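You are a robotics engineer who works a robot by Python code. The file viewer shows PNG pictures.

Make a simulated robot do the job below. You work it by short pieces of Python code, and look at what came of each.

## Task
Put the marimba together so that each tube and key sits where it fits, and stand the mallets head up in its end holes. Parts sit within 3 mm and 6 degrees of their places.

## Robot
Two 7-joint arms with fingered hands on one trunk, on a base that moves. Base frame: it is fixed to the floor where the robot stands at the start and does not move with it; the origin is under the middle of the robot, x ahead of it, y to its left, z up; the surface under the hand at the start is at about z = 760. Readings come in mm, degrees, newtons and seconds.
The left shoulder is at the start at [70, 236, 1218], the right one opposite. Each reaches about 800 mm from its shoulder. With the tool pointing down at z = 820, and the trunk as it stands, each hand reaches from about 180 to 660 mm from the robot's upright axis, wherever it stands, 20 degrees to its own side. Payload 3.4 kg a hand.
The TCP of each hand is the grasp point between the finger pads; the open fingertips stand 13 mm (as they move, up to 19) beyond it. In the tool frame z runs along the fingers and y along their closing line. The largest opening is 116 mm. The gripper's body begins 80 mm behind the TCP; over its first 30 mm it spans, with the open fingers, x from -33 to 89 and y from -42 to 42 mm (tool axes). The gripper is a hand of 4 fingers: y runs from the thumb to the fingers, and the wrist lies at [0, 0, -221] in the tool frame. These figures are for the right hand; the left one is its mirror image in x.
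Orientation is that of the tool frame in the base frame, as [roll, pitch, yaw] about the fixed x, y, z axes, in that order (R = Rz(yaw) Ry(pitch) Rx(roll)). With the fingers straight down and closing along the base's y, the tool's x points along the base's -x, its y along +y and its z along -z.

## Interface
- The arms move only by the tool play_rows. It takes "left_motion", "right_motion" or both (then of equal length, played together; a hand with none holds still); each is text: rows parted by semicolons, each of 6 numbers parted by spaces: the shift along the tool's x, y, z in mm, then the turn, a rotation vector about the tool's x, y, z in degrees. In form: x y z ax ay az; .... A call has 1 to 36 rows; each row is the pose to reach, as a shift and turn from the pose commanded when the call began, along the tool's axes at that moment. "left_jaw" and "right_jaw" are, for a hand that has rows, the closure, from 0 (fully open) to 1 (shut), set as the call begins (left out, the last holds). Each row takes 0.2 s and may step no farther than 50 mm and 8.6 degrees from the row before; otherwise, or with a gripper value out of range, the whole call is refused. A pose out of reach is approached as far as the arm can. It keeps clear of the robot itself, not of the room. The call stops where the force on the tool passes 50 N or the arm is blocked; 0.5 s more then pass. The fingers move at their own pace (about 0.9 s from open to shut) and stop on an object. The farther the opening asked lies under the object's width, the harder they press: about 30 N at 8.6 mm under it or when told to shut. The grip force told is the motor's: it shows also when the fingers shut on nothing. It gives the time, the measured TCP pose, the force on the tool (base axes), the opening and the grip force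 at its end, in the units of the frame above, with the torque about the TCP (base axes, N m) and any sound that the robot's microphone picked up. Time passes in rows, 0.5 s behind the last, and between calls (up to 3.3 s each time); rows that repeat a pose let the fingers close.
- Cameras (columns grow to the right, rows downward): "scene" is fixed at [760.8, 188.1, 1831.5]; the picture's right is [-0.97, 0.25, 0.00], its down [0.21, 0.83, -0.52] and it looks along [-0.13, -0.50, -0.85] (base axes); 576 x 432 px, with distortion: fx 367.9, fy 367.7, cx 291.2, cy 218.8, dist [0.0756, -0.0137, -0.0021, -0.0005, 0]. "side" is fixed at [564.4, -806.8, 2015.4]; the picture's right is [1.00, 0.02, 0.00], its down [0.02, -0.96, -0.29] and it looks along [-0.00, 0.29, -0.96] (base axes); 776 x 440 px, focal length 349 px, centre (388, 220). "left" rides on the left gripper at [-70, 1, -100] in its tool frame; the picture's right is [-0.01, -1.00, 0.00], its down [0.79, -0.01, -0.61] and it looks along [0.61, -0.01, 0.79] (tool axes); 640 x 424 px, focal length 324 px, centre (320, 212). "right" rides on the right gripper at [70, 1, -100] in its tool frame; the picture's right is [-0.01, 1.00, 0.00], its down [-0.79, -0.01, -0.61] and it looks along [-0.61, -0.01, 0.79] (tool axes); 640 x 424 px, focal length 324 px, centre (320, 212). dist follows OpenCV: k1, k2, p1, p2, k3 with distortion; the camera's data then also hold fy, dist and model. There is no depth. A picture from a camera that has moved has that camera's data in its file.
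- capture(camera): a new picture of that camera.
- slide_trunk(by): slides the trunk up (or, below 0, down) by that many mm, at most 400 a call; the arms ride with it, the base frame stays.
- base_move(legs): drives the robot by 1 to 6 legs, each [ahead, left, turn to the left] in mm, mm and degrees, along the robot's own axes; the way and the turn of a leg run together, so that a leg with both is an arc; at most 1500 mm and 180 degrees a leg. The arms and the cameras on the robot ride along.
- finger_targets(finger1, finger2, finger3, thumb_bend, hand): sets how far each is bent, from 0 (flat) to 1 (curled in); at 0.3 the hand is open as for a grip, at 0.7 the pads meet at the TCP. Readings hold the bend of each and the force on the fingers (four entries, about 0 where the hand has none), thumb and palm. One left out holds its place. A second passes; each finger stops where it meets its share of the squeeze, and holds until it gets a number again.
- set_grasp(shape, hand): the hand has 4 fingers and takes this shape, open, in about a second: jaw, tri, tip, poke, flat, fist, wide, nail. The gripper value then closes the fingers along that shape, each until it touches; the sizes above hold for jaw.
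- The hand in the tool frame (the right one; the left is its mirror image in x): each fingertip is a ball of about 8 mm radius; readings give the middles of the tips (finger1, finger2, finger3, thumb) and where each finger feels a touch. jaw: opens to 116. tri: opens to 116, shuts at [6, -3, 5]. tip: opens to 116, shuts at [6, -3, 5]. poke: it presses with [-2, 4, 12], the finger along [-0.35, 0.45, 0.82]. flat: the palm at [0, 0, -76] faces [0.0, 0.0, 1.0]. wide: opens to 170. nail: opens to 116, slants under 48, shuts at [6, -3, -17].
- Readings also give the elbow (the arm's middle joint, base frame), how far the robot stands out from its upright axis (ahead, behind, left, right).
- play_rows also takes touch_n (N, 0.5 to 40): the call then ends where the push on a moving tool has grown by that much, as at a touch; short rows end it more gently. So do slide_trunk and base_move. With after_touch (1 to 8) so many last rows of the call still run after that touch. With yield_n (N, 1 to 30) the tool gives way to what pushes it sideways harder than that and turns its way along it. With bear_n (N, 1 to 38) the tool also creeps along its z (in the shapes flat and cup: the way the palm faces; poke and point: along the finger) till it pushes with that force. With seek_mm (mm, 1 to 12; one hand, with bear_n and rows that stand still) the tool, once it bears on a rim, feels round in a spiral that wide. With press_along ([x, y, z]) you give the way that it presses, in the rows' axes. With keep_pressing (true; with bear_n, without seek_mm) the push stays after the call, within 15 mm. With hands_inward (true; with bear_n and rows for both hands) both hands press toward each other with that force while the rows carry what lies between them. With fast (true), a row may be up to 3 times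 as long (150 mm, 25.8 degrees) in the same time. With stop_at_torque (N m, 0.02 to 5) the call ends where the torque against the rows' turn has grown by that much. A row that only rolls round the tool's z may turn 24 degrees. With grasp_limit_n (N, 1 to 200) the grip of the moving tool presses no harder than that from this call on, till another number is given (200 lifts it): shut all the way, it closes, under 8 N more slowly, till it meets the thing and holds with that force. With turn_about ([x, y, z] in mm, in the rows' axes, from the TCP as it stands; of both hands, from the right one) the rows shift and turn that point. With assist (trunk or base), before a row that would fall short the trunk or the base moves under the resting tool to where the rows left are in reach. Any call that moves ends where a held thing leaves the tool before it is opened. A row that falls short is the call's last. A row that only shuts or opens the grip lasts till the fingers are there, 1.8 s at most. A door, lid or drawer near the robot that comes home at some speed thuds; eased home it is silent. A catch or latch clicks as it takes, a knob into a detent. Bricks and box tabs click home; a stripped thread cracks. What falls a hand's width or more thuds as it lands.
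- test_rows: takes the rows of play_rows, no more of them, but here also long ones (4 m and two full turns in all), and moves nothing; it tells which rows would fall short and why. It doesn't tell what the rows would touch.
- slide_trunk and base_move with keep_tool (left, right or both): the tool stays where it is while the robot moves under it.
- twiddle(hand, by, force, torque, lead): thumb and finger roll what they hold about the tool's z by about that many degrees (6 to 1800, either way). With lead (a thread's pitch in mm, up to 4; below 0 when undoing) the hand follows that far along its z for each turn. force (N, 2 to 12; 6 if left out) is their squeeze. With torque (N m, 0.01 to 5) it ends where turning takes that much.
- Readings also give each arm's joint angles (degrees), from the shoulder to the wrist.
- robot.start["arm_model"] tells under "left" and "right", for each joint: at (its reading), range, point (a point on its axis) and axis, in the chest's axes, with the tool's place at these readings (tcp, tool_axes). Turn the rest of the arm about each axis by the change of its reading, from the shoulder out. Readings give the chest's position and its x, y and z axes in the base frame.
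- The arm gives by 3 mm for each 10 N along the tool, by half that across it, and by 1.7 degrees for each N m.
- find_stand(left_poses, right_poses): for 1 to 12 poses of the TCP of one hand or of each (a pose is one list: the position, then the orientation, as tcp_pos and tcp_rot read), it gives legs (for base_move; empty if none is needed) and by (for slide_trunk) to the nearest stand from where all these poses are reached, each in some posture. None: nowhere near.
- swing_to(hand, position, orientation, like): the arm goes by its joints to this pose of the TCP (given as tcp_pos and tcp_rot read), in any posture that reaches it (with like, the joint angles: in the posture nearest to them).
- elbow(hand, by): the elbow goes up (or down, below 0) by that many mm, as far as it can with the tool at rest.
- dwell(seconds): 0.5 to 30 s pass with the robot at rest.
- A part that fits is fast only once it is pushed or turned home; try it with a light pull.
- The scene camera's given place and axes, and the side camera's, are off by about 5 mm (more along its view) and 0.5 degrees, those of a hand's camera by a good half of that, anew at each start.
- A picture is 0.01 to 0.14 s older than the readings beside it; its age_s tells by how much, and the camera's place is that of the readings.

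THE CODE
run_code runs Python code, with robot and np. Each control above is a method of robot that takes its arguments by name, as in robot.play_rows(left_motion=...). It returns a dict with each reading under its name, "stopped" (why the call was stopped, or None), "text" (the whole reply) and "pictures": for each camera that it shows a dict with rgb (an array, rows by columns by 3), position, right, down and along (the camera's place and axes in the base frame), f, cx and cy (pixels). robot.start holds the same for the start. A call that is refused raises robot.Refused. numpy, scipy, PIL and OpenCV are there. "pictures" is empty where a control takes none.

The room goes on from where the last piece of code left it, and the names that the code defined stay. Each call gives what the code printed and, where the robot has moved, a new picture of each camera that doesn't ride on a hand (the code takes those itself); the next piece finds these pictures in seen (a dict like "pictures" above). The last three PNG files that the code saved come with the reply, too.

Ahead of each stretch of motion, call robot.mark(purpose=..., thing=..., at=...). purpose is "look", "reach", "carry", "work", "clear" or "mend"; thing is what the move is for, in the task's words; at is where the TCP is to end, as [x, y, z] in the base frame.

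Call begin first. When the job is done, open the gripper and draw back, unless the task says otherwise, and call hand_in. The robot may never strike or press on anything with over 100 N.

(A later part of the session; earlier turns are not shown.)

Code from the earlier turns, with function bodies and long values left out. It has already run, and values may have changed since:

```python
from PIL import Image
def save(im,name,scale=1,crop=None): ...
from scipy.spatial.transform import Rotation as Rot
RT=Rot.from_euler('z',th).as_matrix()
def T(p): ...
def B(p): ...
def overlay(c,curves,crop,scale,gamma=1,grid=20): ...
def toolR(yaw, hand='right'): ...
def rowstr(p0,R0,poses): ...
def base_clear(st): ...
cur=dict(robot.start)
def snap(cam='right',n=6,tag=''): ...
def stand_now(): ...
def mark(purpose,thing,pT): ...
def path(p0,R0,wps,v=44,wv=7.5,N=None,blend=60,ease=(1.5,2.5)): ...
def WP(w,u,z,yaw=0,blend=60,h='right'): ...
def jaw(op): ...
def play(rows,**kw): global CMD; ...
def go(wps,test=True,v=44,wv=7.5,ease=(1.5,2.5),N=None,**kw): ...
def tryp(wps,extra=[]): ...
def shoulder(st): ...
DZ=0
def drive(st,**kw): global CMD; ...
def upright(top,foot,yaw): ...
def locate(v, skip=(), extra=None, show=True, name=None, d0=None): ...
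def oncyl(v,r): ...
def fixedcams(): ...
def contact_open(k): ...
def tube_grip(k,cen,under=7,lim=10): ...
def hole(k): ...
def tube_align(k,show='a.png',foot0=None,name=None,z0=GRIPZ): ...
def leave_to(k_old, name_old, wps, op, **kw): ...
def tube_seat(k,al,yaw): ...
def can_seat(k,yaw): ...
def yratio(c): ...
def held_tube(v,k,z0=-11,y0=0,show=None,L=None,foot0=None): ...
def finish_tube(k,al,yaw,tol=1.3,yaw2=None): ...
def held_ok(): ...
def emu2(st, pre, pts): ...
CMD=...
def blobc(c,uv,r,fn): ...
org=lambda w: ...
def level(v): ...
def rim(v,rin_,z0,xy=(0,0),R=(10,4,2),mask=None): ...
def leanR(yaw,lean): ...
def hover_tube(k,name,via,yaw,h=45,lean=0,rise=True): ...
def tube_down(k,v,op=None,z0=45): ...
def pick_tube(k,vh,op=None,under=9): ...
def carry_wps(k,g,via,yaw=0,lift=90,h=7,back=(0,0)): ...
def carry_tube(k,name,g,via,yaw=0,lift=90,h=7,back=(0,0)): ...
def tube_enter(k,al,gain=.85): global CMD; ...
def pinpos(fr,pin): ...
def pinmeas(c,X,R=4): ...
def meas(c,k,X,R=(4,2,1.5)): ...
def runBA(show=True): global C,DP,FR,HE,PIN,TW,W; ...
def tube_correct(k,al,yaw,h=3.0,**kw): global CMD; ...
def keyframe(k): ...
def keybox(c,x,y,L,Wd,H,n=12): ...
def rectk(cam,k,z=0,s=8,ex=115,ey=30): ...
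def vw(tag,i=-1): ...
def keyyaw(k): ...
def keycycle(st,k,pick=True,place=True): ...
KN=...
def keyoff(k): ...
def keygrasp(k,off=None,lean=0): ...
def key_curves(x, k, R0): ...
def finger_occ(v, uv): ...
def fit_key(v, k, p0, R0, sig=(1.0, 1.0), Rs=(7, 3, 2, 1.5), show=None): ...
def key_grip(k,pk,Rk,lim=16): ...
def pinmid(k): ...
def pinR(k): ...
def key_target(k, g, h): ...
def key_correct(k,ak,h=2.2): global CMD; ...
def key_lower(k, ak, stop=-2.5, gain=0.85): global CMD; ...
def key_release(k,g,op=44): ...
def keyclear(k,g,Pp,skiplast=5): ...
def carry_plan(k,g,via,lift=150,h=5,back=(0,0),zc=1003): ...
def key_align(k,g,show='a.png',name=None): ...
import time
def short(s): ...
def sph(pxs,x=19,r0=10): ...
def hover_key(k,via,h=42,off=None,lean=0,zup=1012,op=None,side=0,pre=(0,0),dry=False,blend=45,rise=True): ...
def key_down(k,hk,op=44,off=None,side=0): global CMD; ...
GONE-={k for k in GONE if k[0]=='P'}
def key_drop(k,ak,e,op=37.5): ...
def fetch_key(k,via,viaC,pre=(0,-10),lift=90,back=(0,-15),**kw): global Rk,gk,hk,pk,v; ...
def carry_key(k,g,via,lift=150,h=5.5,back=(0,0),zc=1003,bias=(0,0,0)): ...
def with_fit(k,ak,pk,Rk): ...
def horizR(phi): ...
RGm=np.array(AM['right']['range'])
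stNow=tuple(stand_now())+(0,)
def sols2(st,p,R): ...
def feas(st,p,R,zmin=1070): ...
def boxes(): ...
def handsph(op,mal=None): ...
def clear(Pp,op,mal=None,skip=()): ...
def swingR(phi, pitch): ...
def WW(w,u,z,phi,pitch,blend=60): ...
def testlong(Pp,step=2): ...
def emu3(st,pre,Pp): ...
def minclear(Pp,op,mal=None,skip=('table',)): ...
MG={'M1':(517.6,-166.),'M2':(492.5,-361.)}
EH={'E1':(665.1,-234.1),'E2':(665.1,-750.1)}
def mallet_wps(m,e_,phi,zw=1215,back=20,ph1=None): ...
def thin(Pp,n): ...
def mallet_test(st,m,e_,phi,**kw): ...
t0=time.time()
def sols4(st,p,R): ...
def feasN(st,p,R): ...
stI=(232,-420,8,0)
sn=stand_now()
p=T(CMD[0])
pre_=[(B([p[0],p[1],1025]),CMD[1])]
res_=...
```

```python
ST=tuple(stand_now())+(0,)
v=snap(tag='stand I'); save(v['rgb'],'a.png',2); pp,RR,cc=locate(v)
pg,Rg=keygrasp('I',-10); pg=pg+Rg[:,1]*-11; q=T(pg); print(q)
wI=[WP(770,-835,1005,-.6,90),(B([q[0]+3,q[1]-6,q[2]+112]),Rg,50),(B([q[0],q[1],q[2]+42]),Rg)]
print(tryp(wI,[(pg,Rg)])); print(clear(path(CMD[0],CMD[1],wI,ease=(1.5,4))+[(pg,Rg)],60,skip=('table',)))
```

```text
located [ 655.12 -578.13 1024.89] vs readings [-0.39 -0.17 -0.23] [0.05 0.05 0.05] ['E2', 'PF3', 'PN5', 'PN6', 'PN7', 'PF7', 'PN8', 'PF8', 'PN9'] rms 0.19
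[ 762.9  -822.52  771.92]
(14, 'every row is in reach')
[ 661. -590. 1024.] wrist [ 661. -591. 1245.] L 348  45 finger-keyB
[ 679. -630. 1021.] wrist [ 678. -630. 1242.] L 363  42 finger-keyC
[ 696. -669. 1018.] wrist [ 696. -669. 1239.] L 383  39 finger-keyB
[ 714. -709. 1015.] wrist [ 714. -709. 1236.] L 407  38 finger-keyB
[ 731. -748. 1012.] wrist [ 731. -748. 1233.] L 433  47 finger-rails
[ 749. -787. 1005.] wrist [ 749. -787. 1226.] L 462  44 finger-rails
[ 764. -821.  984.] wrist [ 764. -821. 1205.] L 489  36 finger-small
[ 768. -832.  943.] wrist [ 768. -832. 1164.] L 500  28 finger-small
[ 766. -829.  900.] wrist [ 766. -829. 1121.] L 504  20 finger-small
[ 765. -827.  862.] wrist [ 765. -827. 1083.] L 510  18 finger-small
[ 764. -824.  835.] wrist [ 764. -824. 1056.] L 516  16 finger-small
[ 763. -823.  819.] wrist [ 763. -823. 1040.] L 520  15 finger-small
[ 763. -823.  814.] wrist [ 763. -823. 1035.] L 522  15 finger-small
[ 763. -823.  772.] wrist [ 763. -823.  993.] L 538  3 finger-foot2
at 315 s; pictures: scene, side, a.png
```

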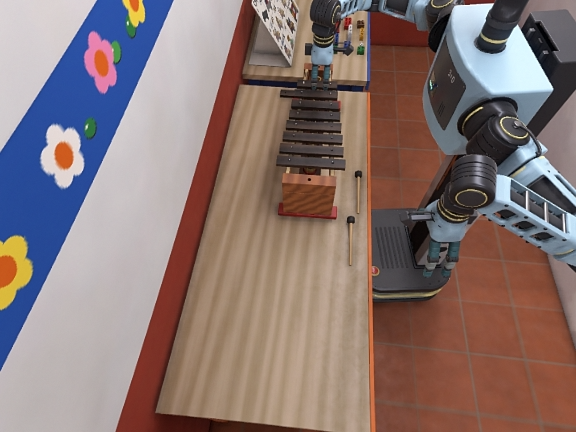

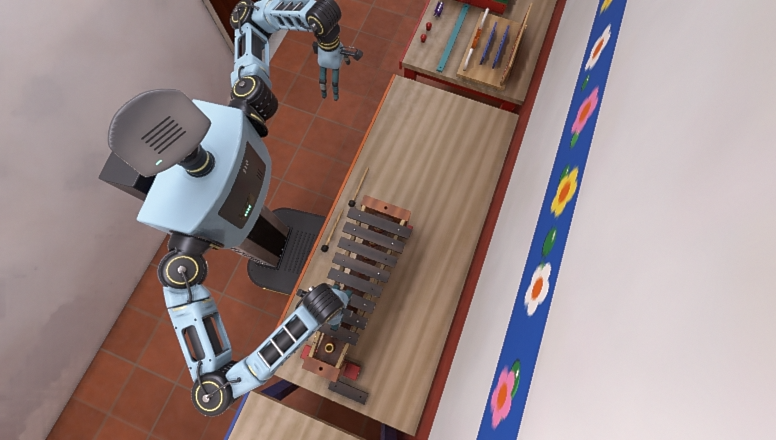

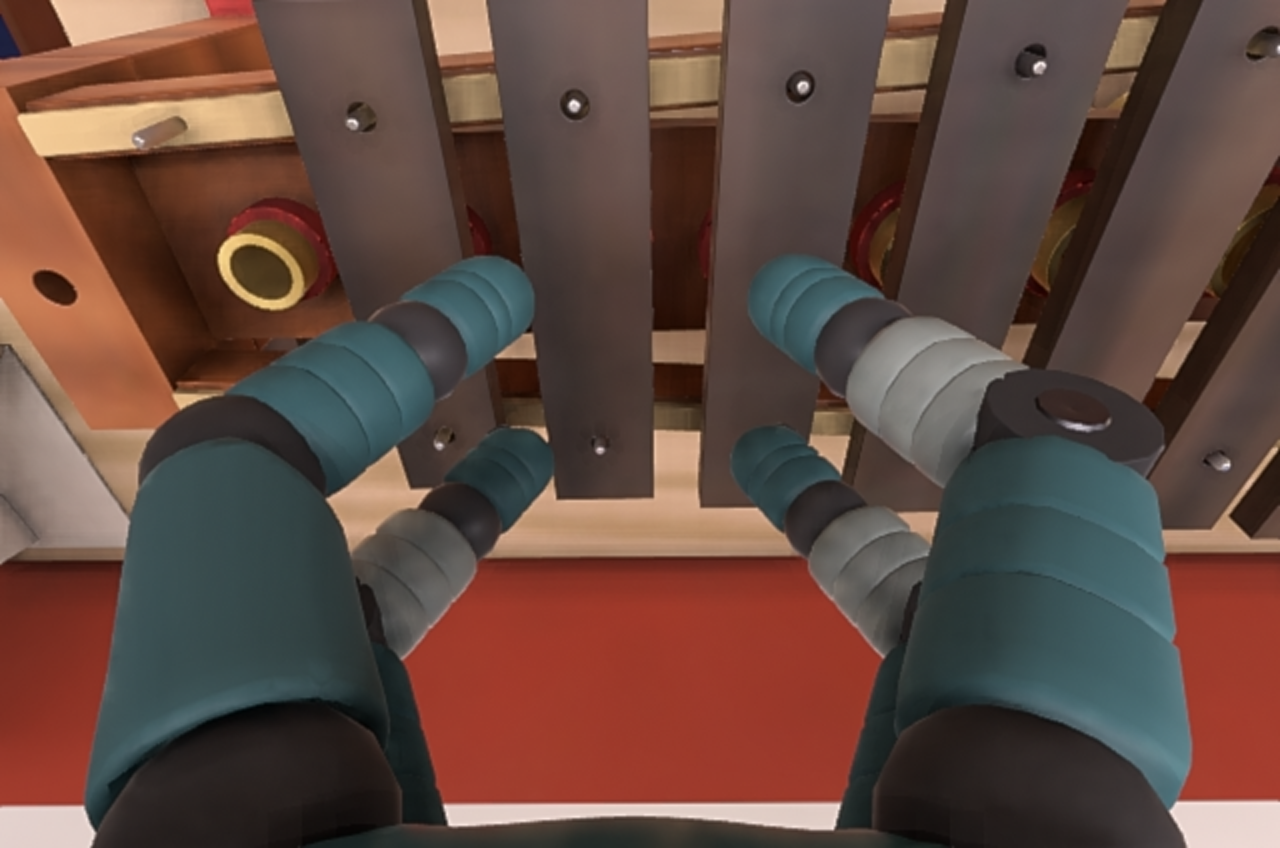

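```python
mark('reach',KN['I'],q+[0,0,2])
r=go(wI,ease=(1.5,4.5),right_jaw=jaw(60))
v=snap(tag='hover KI'); pp,RR,cc=locate(v)
pk,Rk,gd=fit_key(v,'I',RR.T@(keyframe('I')[0]-pp),RR.T@toolR(keyyaw('I')),sig=(.15,.15),show='a.png'); print('   map',RR.T@(keyframe('I')[0]-pp),'elbow',T(cur['right_elbow']),cur['right_fingertips'])
hk=dict(v=v,pk=pk,Rk=Rk,good=gd,p=pp,R=RR,c=cc)
ln=[B(np.c_[np.linspace(680,765,30),np.full(30,-772.),np.full(30,z)]) for z in (762,777)]+[B(np.c_[np.full(20,765.),np.linspace(-772,-728,20),np.full(20,777.)])]+[B(np.c_[np.linspace(680,865,30),np.full(30,-852.),np.full(30,762.)])]
Image.fromarray(overlay(cc,ln,(140,0,560,260),3,gamma=.6)).save('b.png')
```

```text
t 318.4 stop: None | tcp(T) [ 762.89 -826.06  812.2 ] yaw -0.48 tilt [0.1 0.1] | F [ 0.42 -0.28 -0.3 ] open 59.9 grip 0.1 | q [  47   61  -59   65 -104   75   98] 
   read - commanded [-0.   -3.54 -1.71] [ 0.1  -0.1   0.13]
   located [ 763.69 -825.17  812.2 ] vs readings [0.33 0.38 0.27] [ 0. -0.  0.] ['KI1'] rms 0.03
   key I mid [10.1  13.48 41.51] turn [ 0.17  0.01 -0.13] r 3.09 w 33.68 good [18, 24, 75, 9]
   map [10.77 13.54 40.33] elbow [ 469.78 -836.35 1123.7 ] [[18.7, 37.1, 5.4], [-18.9, 37.8, 5.2], [-18.7, -37.7, 4.3], [19.5, -38.2, 5.5]]
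at 318 s; pictures: scene, side, a.png, b.png
```

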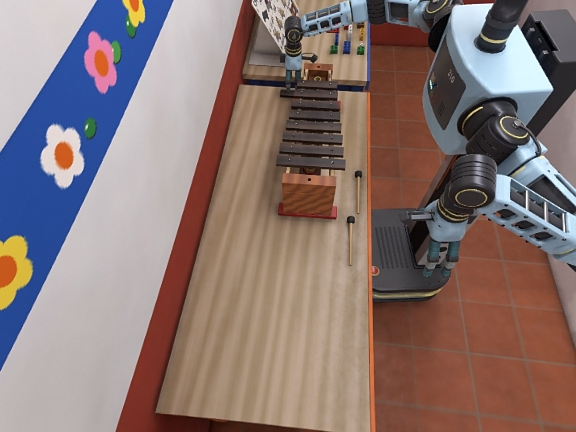

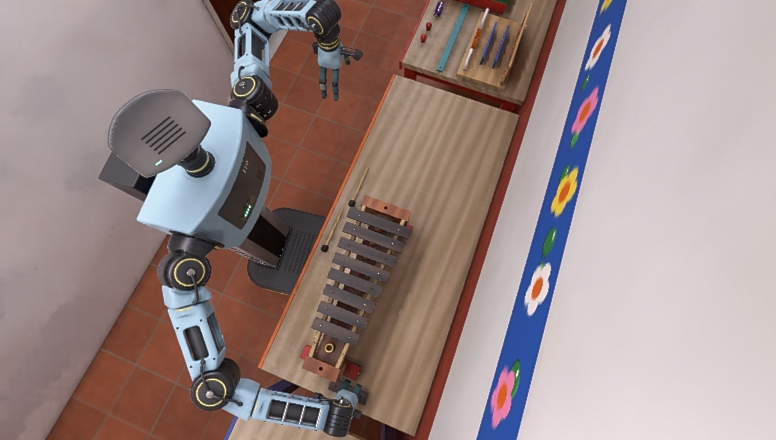

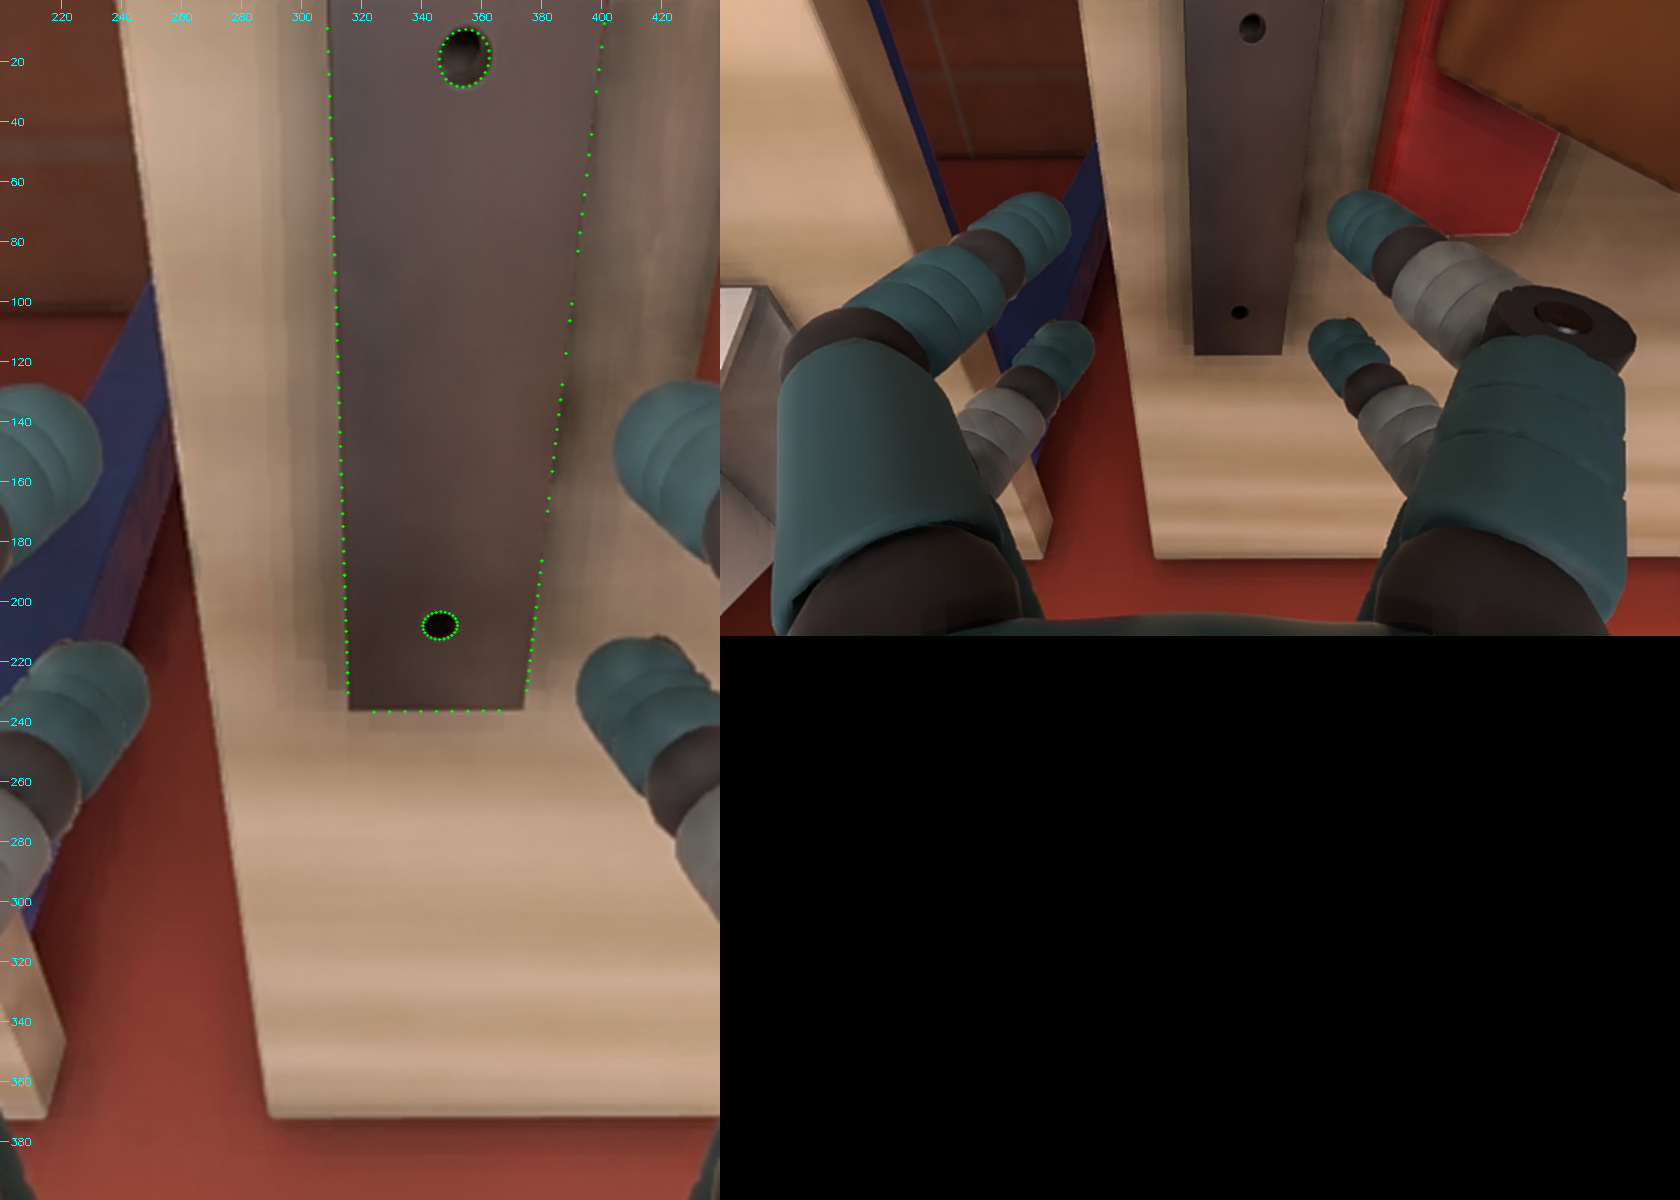

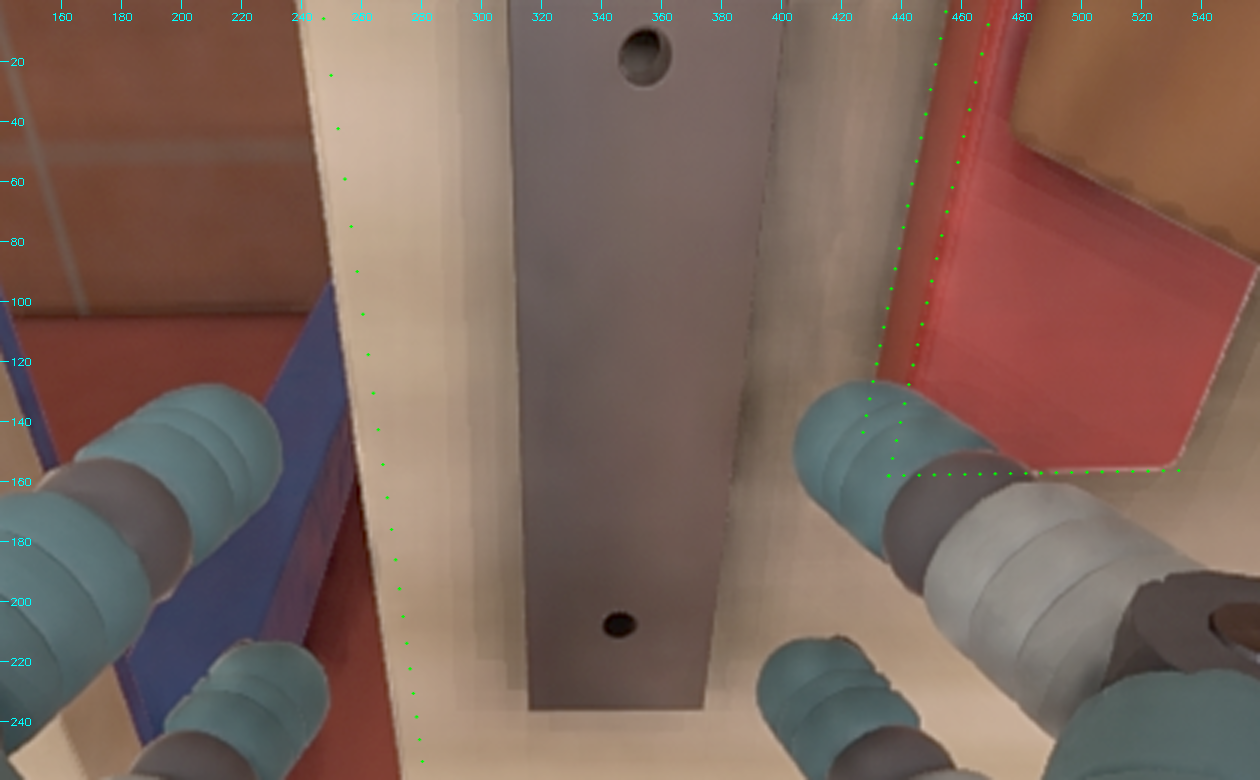

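```python
v,pk,Rk=key_down('I',hk,op=60,off=-10,side=-10.5); print(cur['right_fingertips'],cur.get('right_touch'))
```

```text
t 321.4 stop: stopped in row 11 (right hand): the force on the tool changed by as much as was asked; the commanded pose now lies on the row's line, as far along as the tool got | tcp(T) [ 762.16 -820.16  774.5 ] yaw -0.48 tilt [ 0.1 -0.2] | F [-0.42 -0.9  -0.5 ] open 59.8 grip 0.0 | q [  44   57  -60   60 -106   70   97] 
   (wanted [ 763.62 -822.03  770.74] )
    ["stopped in row 11 (right hand): the force on the tool changed by as much as was asked; the commanded pose now lies on the row's line, as far along as the tool got"]
   key I mid [8.65 9.8  1.47] turn [-0.18  0.03  0.02] r 3.09 w 33.60 good [19, 24, 80, 9]
    [1.5, 0.0, 0.1, 0.1, 0.1, 0.0]
[[18.7, 37.1, 5.4], [-18.9, 37.8, 5.2], [-18.7, -37.7, 4.3], [19.5, -38.2, 5.5]] [[18.6, 48.9, -7.1], None, None, None]
at 321 s; pictures: scene, side, a.png
```

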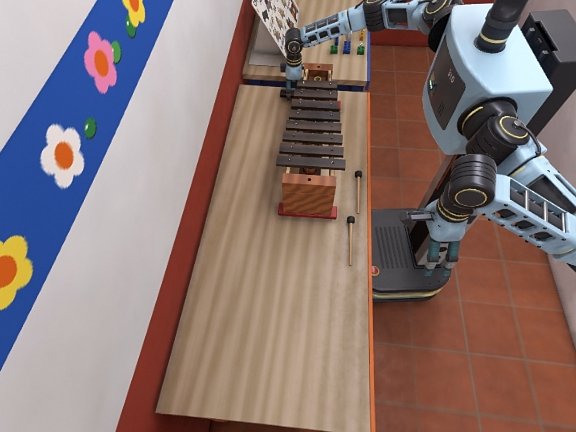

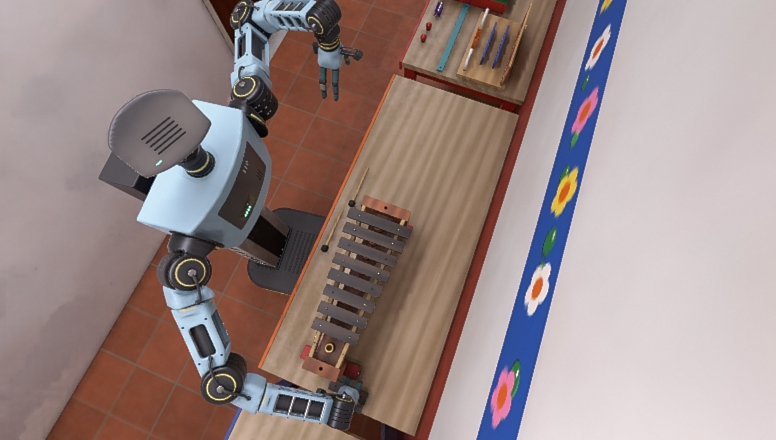

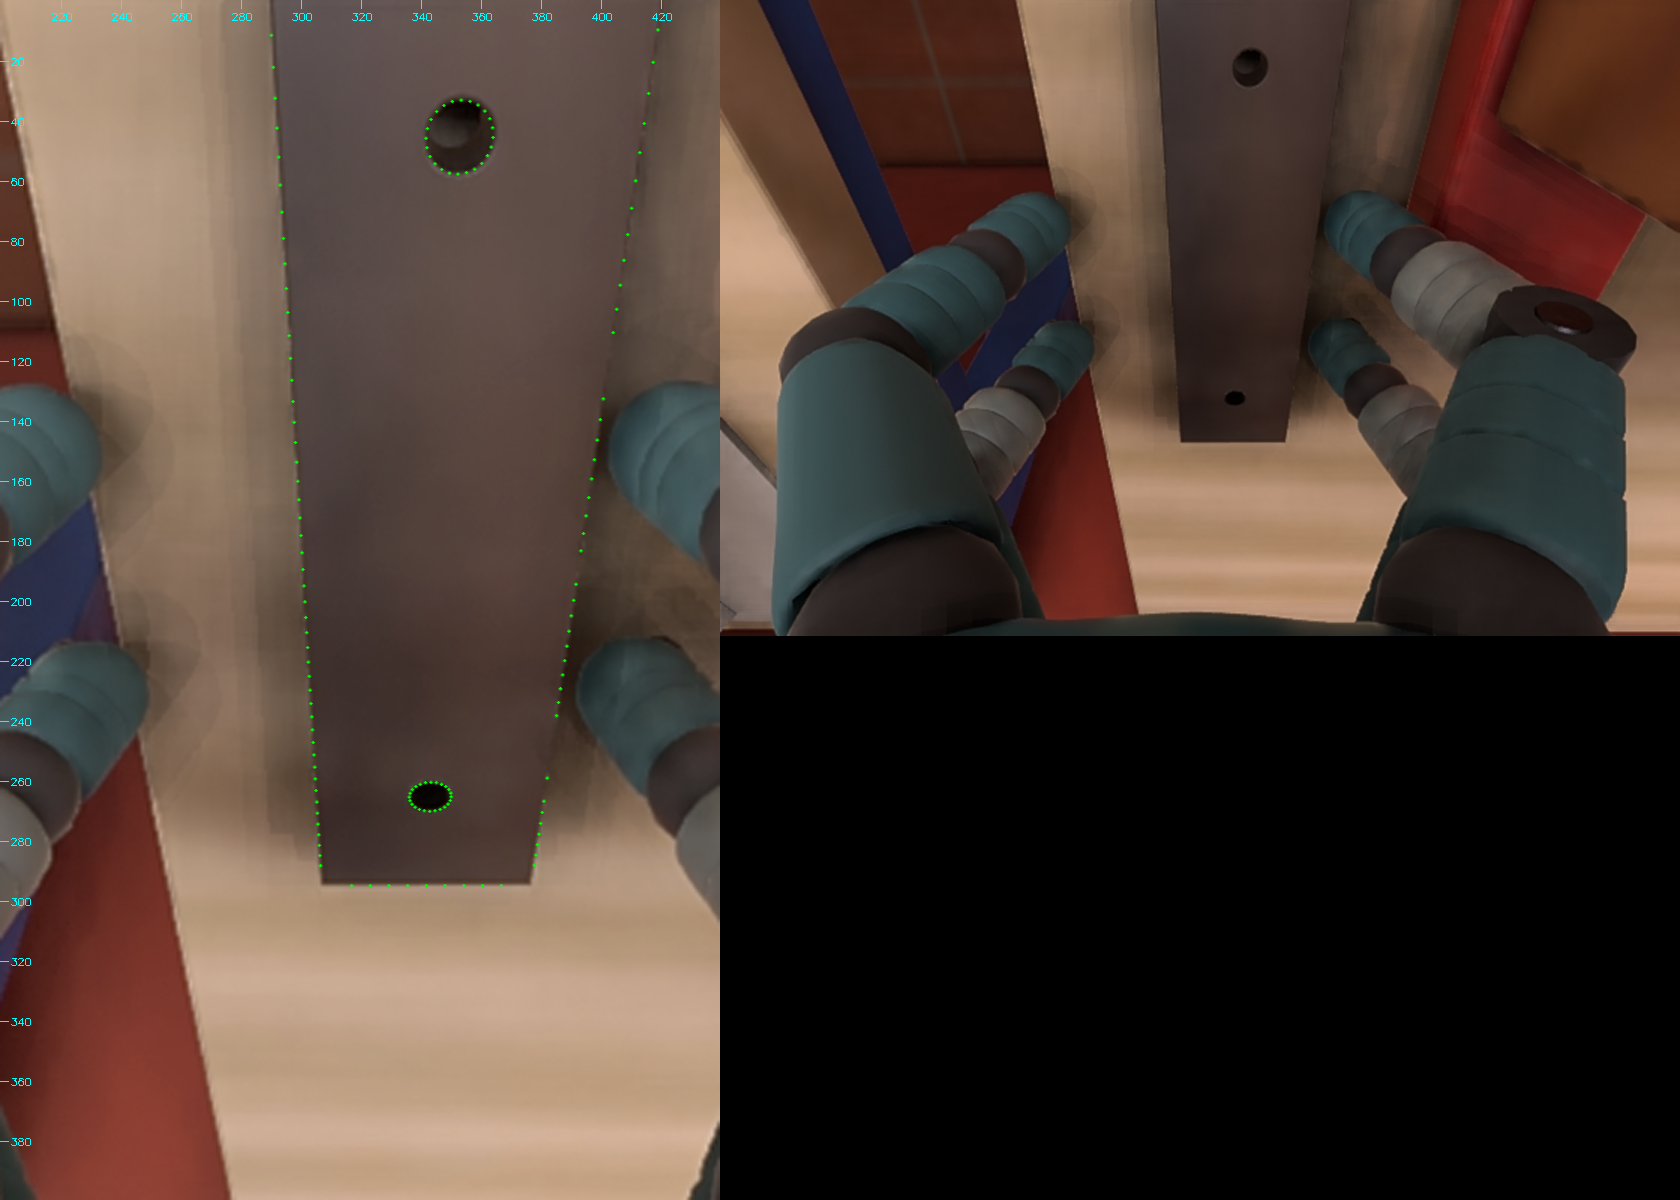

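```python
r=play('0 0 0 0 0 0',right_jaw=jaw(22),grasp_limit_n=16)
print(cur['right_finger forces'],cur['right_fingertips'],cur.get('right_touch'))
v=snap(tag='grip KI'); GONE.add('KI'); HELD='I'
y0=float(np.mean(np.array(cur['right_fingertips'])[:,1]))
pk2,Rk2,gd=fit_key(v,'I',np.array([pk[0],y0,pk[2]]),Rk,sig=(.4,.2),show='b.png'); gk=dict(pk=pk2,Rk=Rk2,good=gd)
viaI=[WP(745,-795,1005,0,40)]
carry_plan('I',gk,viaI,lift=205,back=(4,-6))
```

```text
t 323.2 stop: None | tcp(T) [ 762.68 -819.55  773.9 ] yaw -0.58 tilt [ 0.1 -0.1] | F [-0.67  0.4   1.  ] open 30.9 grip 16.3 | q [  45   56  -60   59 -106   70   97] 
   read - commanded [ 0.52  0.61 -0.6 ] [ 0.1 -0.  -0.1]
[15.2, 13.9, 13.2, 0.0, 14.0, 0.0] [[19.0, 22.8, 3.5], [-18.8, 22.6, 3.6], [-18.9, -21.1, 4.0], [19.0, -21.2, 3.9]] [[19.6, 18.7, 4.9], [-19.2, 18.3, 4.6], [-19.5, -16.3, 3.7], [19.6, -16.8, 3.8]]
   key I mid [9.29 1.06 1.18] turn [ 0.16 -0.04  0.58] r 3.09 w 33.55 good [20, 24, 51, 9]
[[ 762. -820.  783.   -0.  193.   26. 9999.  772.]
 [ 763. -821.  809.   -0.  193.   27. 9999.  798.]
 [ 764. -822.  852.   -0.  192.   28. 9999.  841.]
 [ 765. -824.  895.   -0.  191.   29. 9999.  884.]
 [ 765. -824.  939.   -0.  191.   30. 9999.  927.]
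 [ 761. -818.  981.   -0.  195.   24. 9999.  969.]
 [ 741. -789. 1002.   -0.  215.   24. 9999.  991.]
 [ 716. -753. 1004.    0.  240.   26. 9999.  993.]
 [ 694. -722. 1004.    0.  261.   25. 9999.  992.]
 [ 679. -700. 1001.    1.  276.   22. 9999.  989.]
 [ 674. -693.  988.    1.  281.   10. 9999.  977.]
 [ 674. -693.  982.    1.  282.    4. 9999.  971.]]
at 323 s; pictures: scene, side, b.png
```

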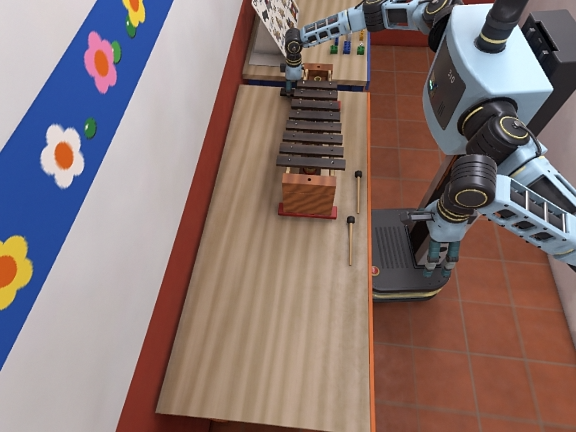

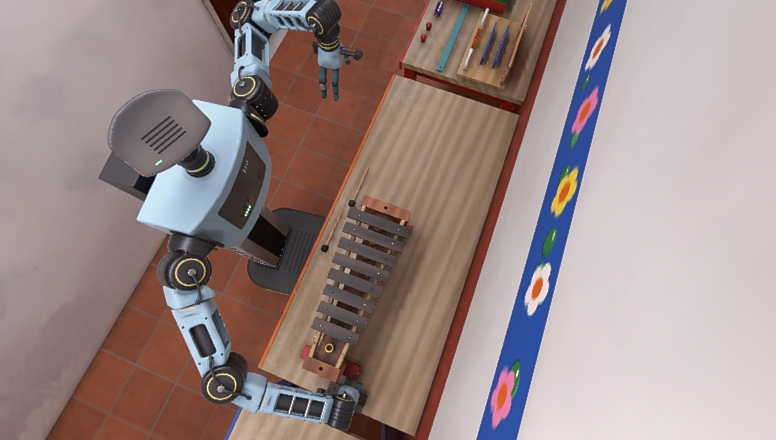

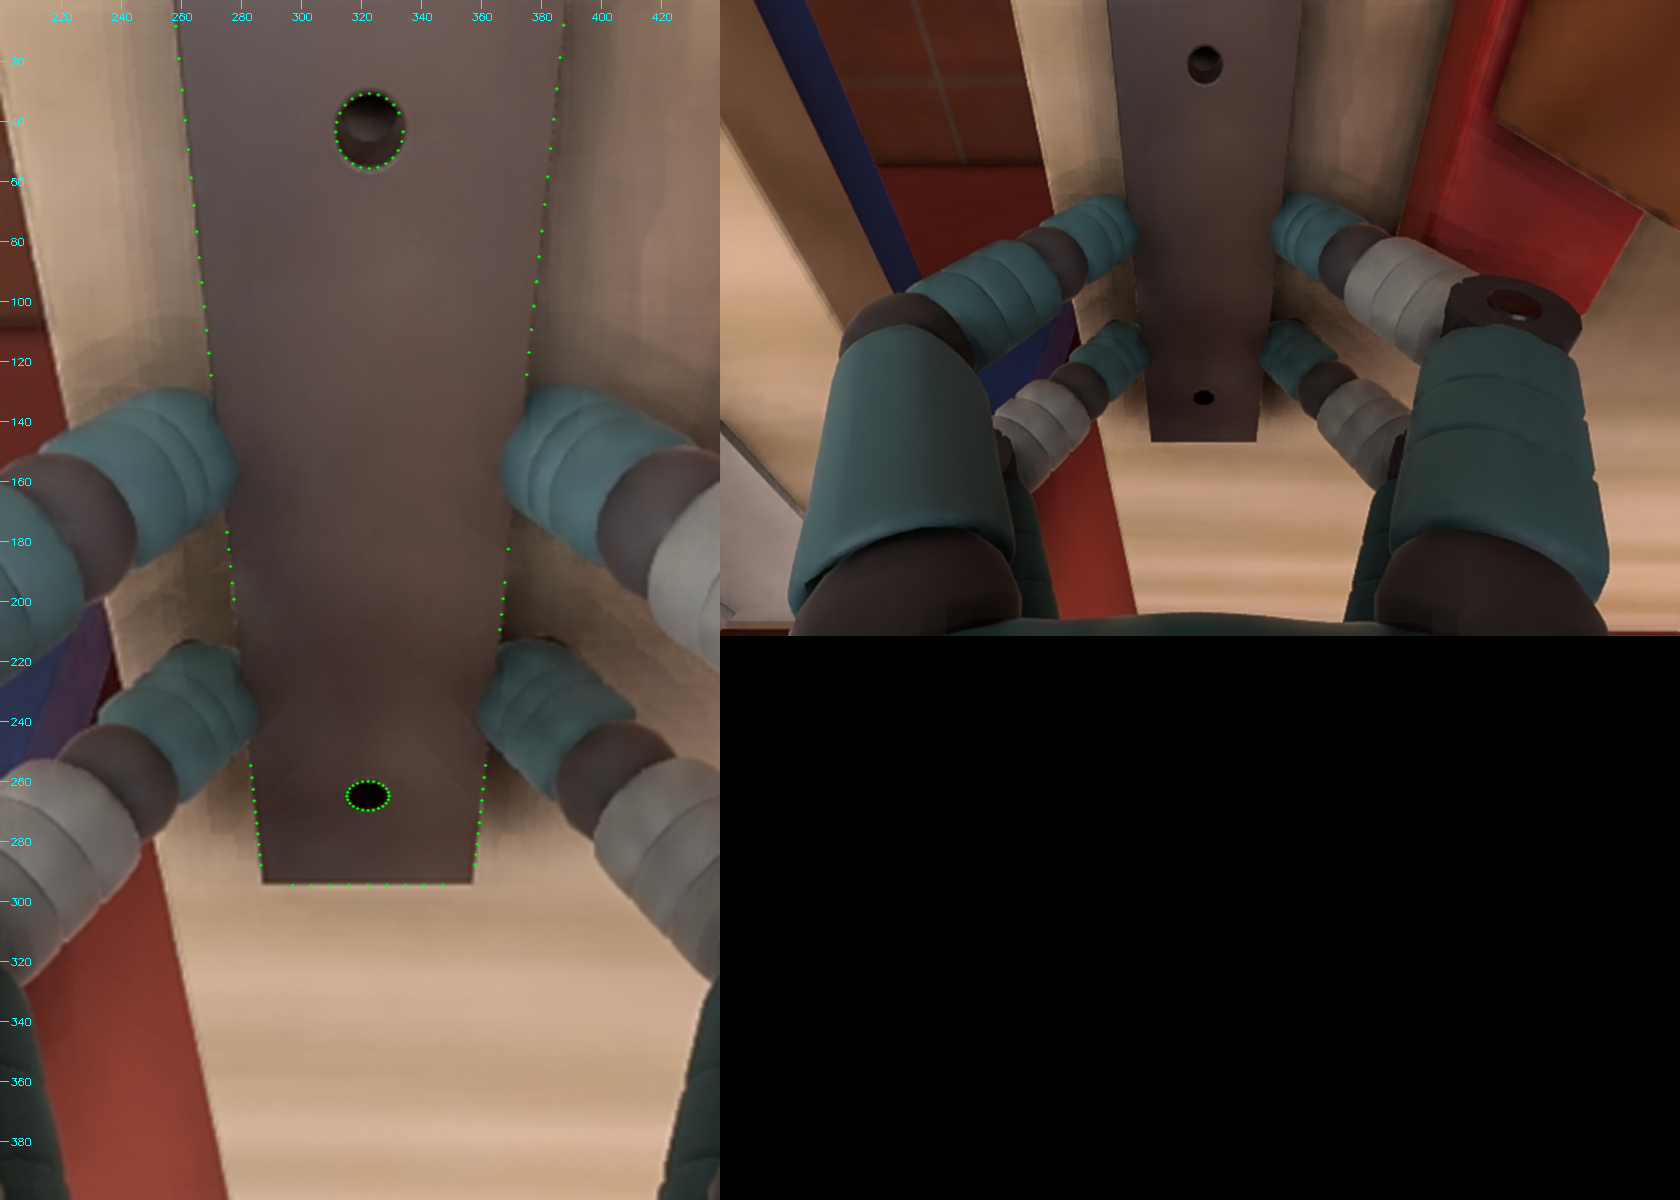

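```python
ak=carry_key('I',gk,viaI,lift=205,back=(4,-6),h=5)
```

```text
(13, 'every row is in reach')
t 326.4 stop: None | tcp(T) [ 675.16 -696.57  982.  ] yaw 0.32 tilt [-0.3  0.2] | F [-0.59 -0.42  0.  ] open 30.8 grip 16.0 | q [ 52  77 -51 115 -96  95 131] 
   read - commanded [ 1.01 -3.76 -0.44] [ 0.04  0.26 -0.27]
   key I mid [9.3  1.12 1.04] turn [0.17 0.06 0.63] r 3.22 w 33.66 good [24, 13, 56, 9]
   holes moved by px [0.37 0.11 0.04 0.09]
   located [ 674.33 -695.77  981.67] vs readings [-0.06  0.73 -0.51] [-0.04  0.03  0.02] ['E2', 'PN8', 'PF8'] rms 0.11
   hole - pin tip: near [ 0.13 -2.78  4.54] far [ 0.13 -3.05  4.07] fingers [13.7, 13.4, 13.4, 0.0, 13.8, 0.1]
at 326 s; pictures: scene, side, a.png
```

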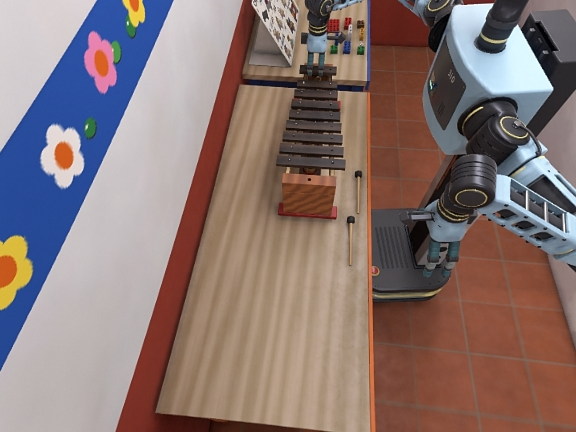

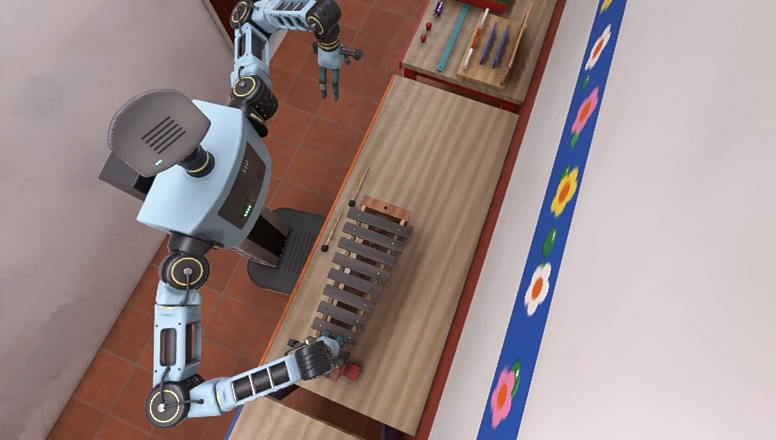

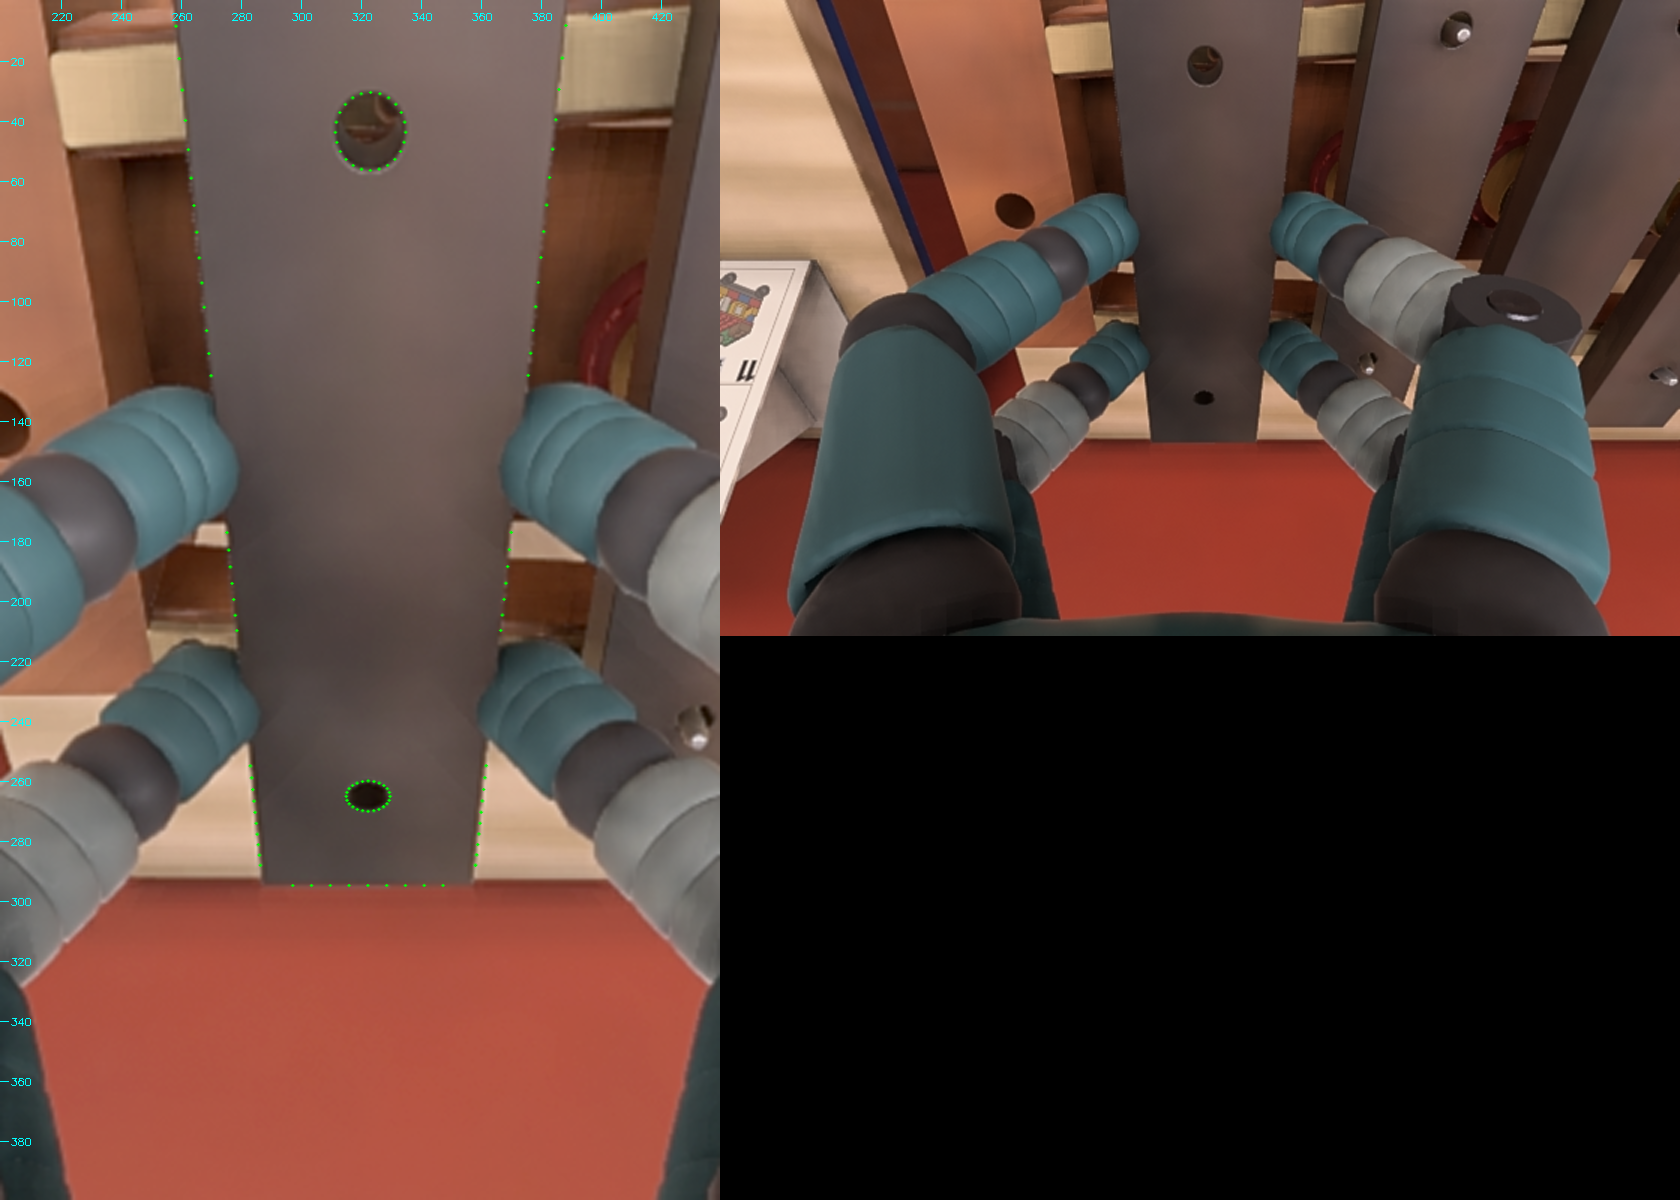

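```python
ak=key_correct('I',ak,h=3.0)
e=None
if np.abs(ak['e'][:,:2]).max()<1.0: e=key_lower('I',ak,stop=12,gain=.7); print(cur['right_finger forces'])
```

```text
t 327.1 stop: None | tcp(T) [ 673.99 -692.1   980.4 ] yaw 0.92 tilt [0.1 0.2] | F [ 0.01 -0.63 -1.3 ] open 30.8 grip 15.8 | q [ 52  77 -52 115 -96  94 131] 
   read - commanded [-0.16  0.73 -0.01] [ 0.04 -0.11  0.32]
   key I mid [9.27 1.13 1.14] turn [0.15 0.01 0.64] r 3.22 w 33.69 good [24, 11, 54, 9]
   holes moved by px [0.41 0.15 0.05 0.03]
   located [ 674.41 -693.31  979.9 ] vs readings [ 0.75 -0.15 -0.32] [ 0.03  0.04 -0.  ] ['E2', 'PF6', 'PN8', 'PF8'] rms 0.17
   hole - pin tip: near [ 0.29 -0.78  2.37] far [ 0.29 -0.27  2.52] fingers [13.8, 13.4, 13.3, 0.1, 13.7, 0.0]
t 328.3 stop: None | tcp(T) [ 673.75 -694.1   969.6 ] yaw 0.22 tilt [0.1 0.2] | F [0.08 0.67 0.4 ] open 30.8 grip 16.2 | q [ 51  77 -52 115 -97  93 132] 
   read - commanded [-0.47 -1.12 -0.85] [ 0.02 -0.1  -0.48]
   key I mid [9.2  1.14 1.22] turn [0.42 0.06 0.65] r 3.19 w 33.74 good [24, 11, 55, 9]
   located [ 674.04 -693.19  969.38] vs readings [-0.06  0.59  0.01] [-0.01 -0.02  0.08] ['E2', 'PN8'] rms 0.09
   hole - pin tip [-0.01 -0.09 -8.11] [-0.01 -0.52 -8.12] moment [0.0, 0.01, 0.0]
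[13.6, 13.5, 13.2, 0.1, 13.8, 0.0]
at 328 s; pictures: scene, side, a.png
```

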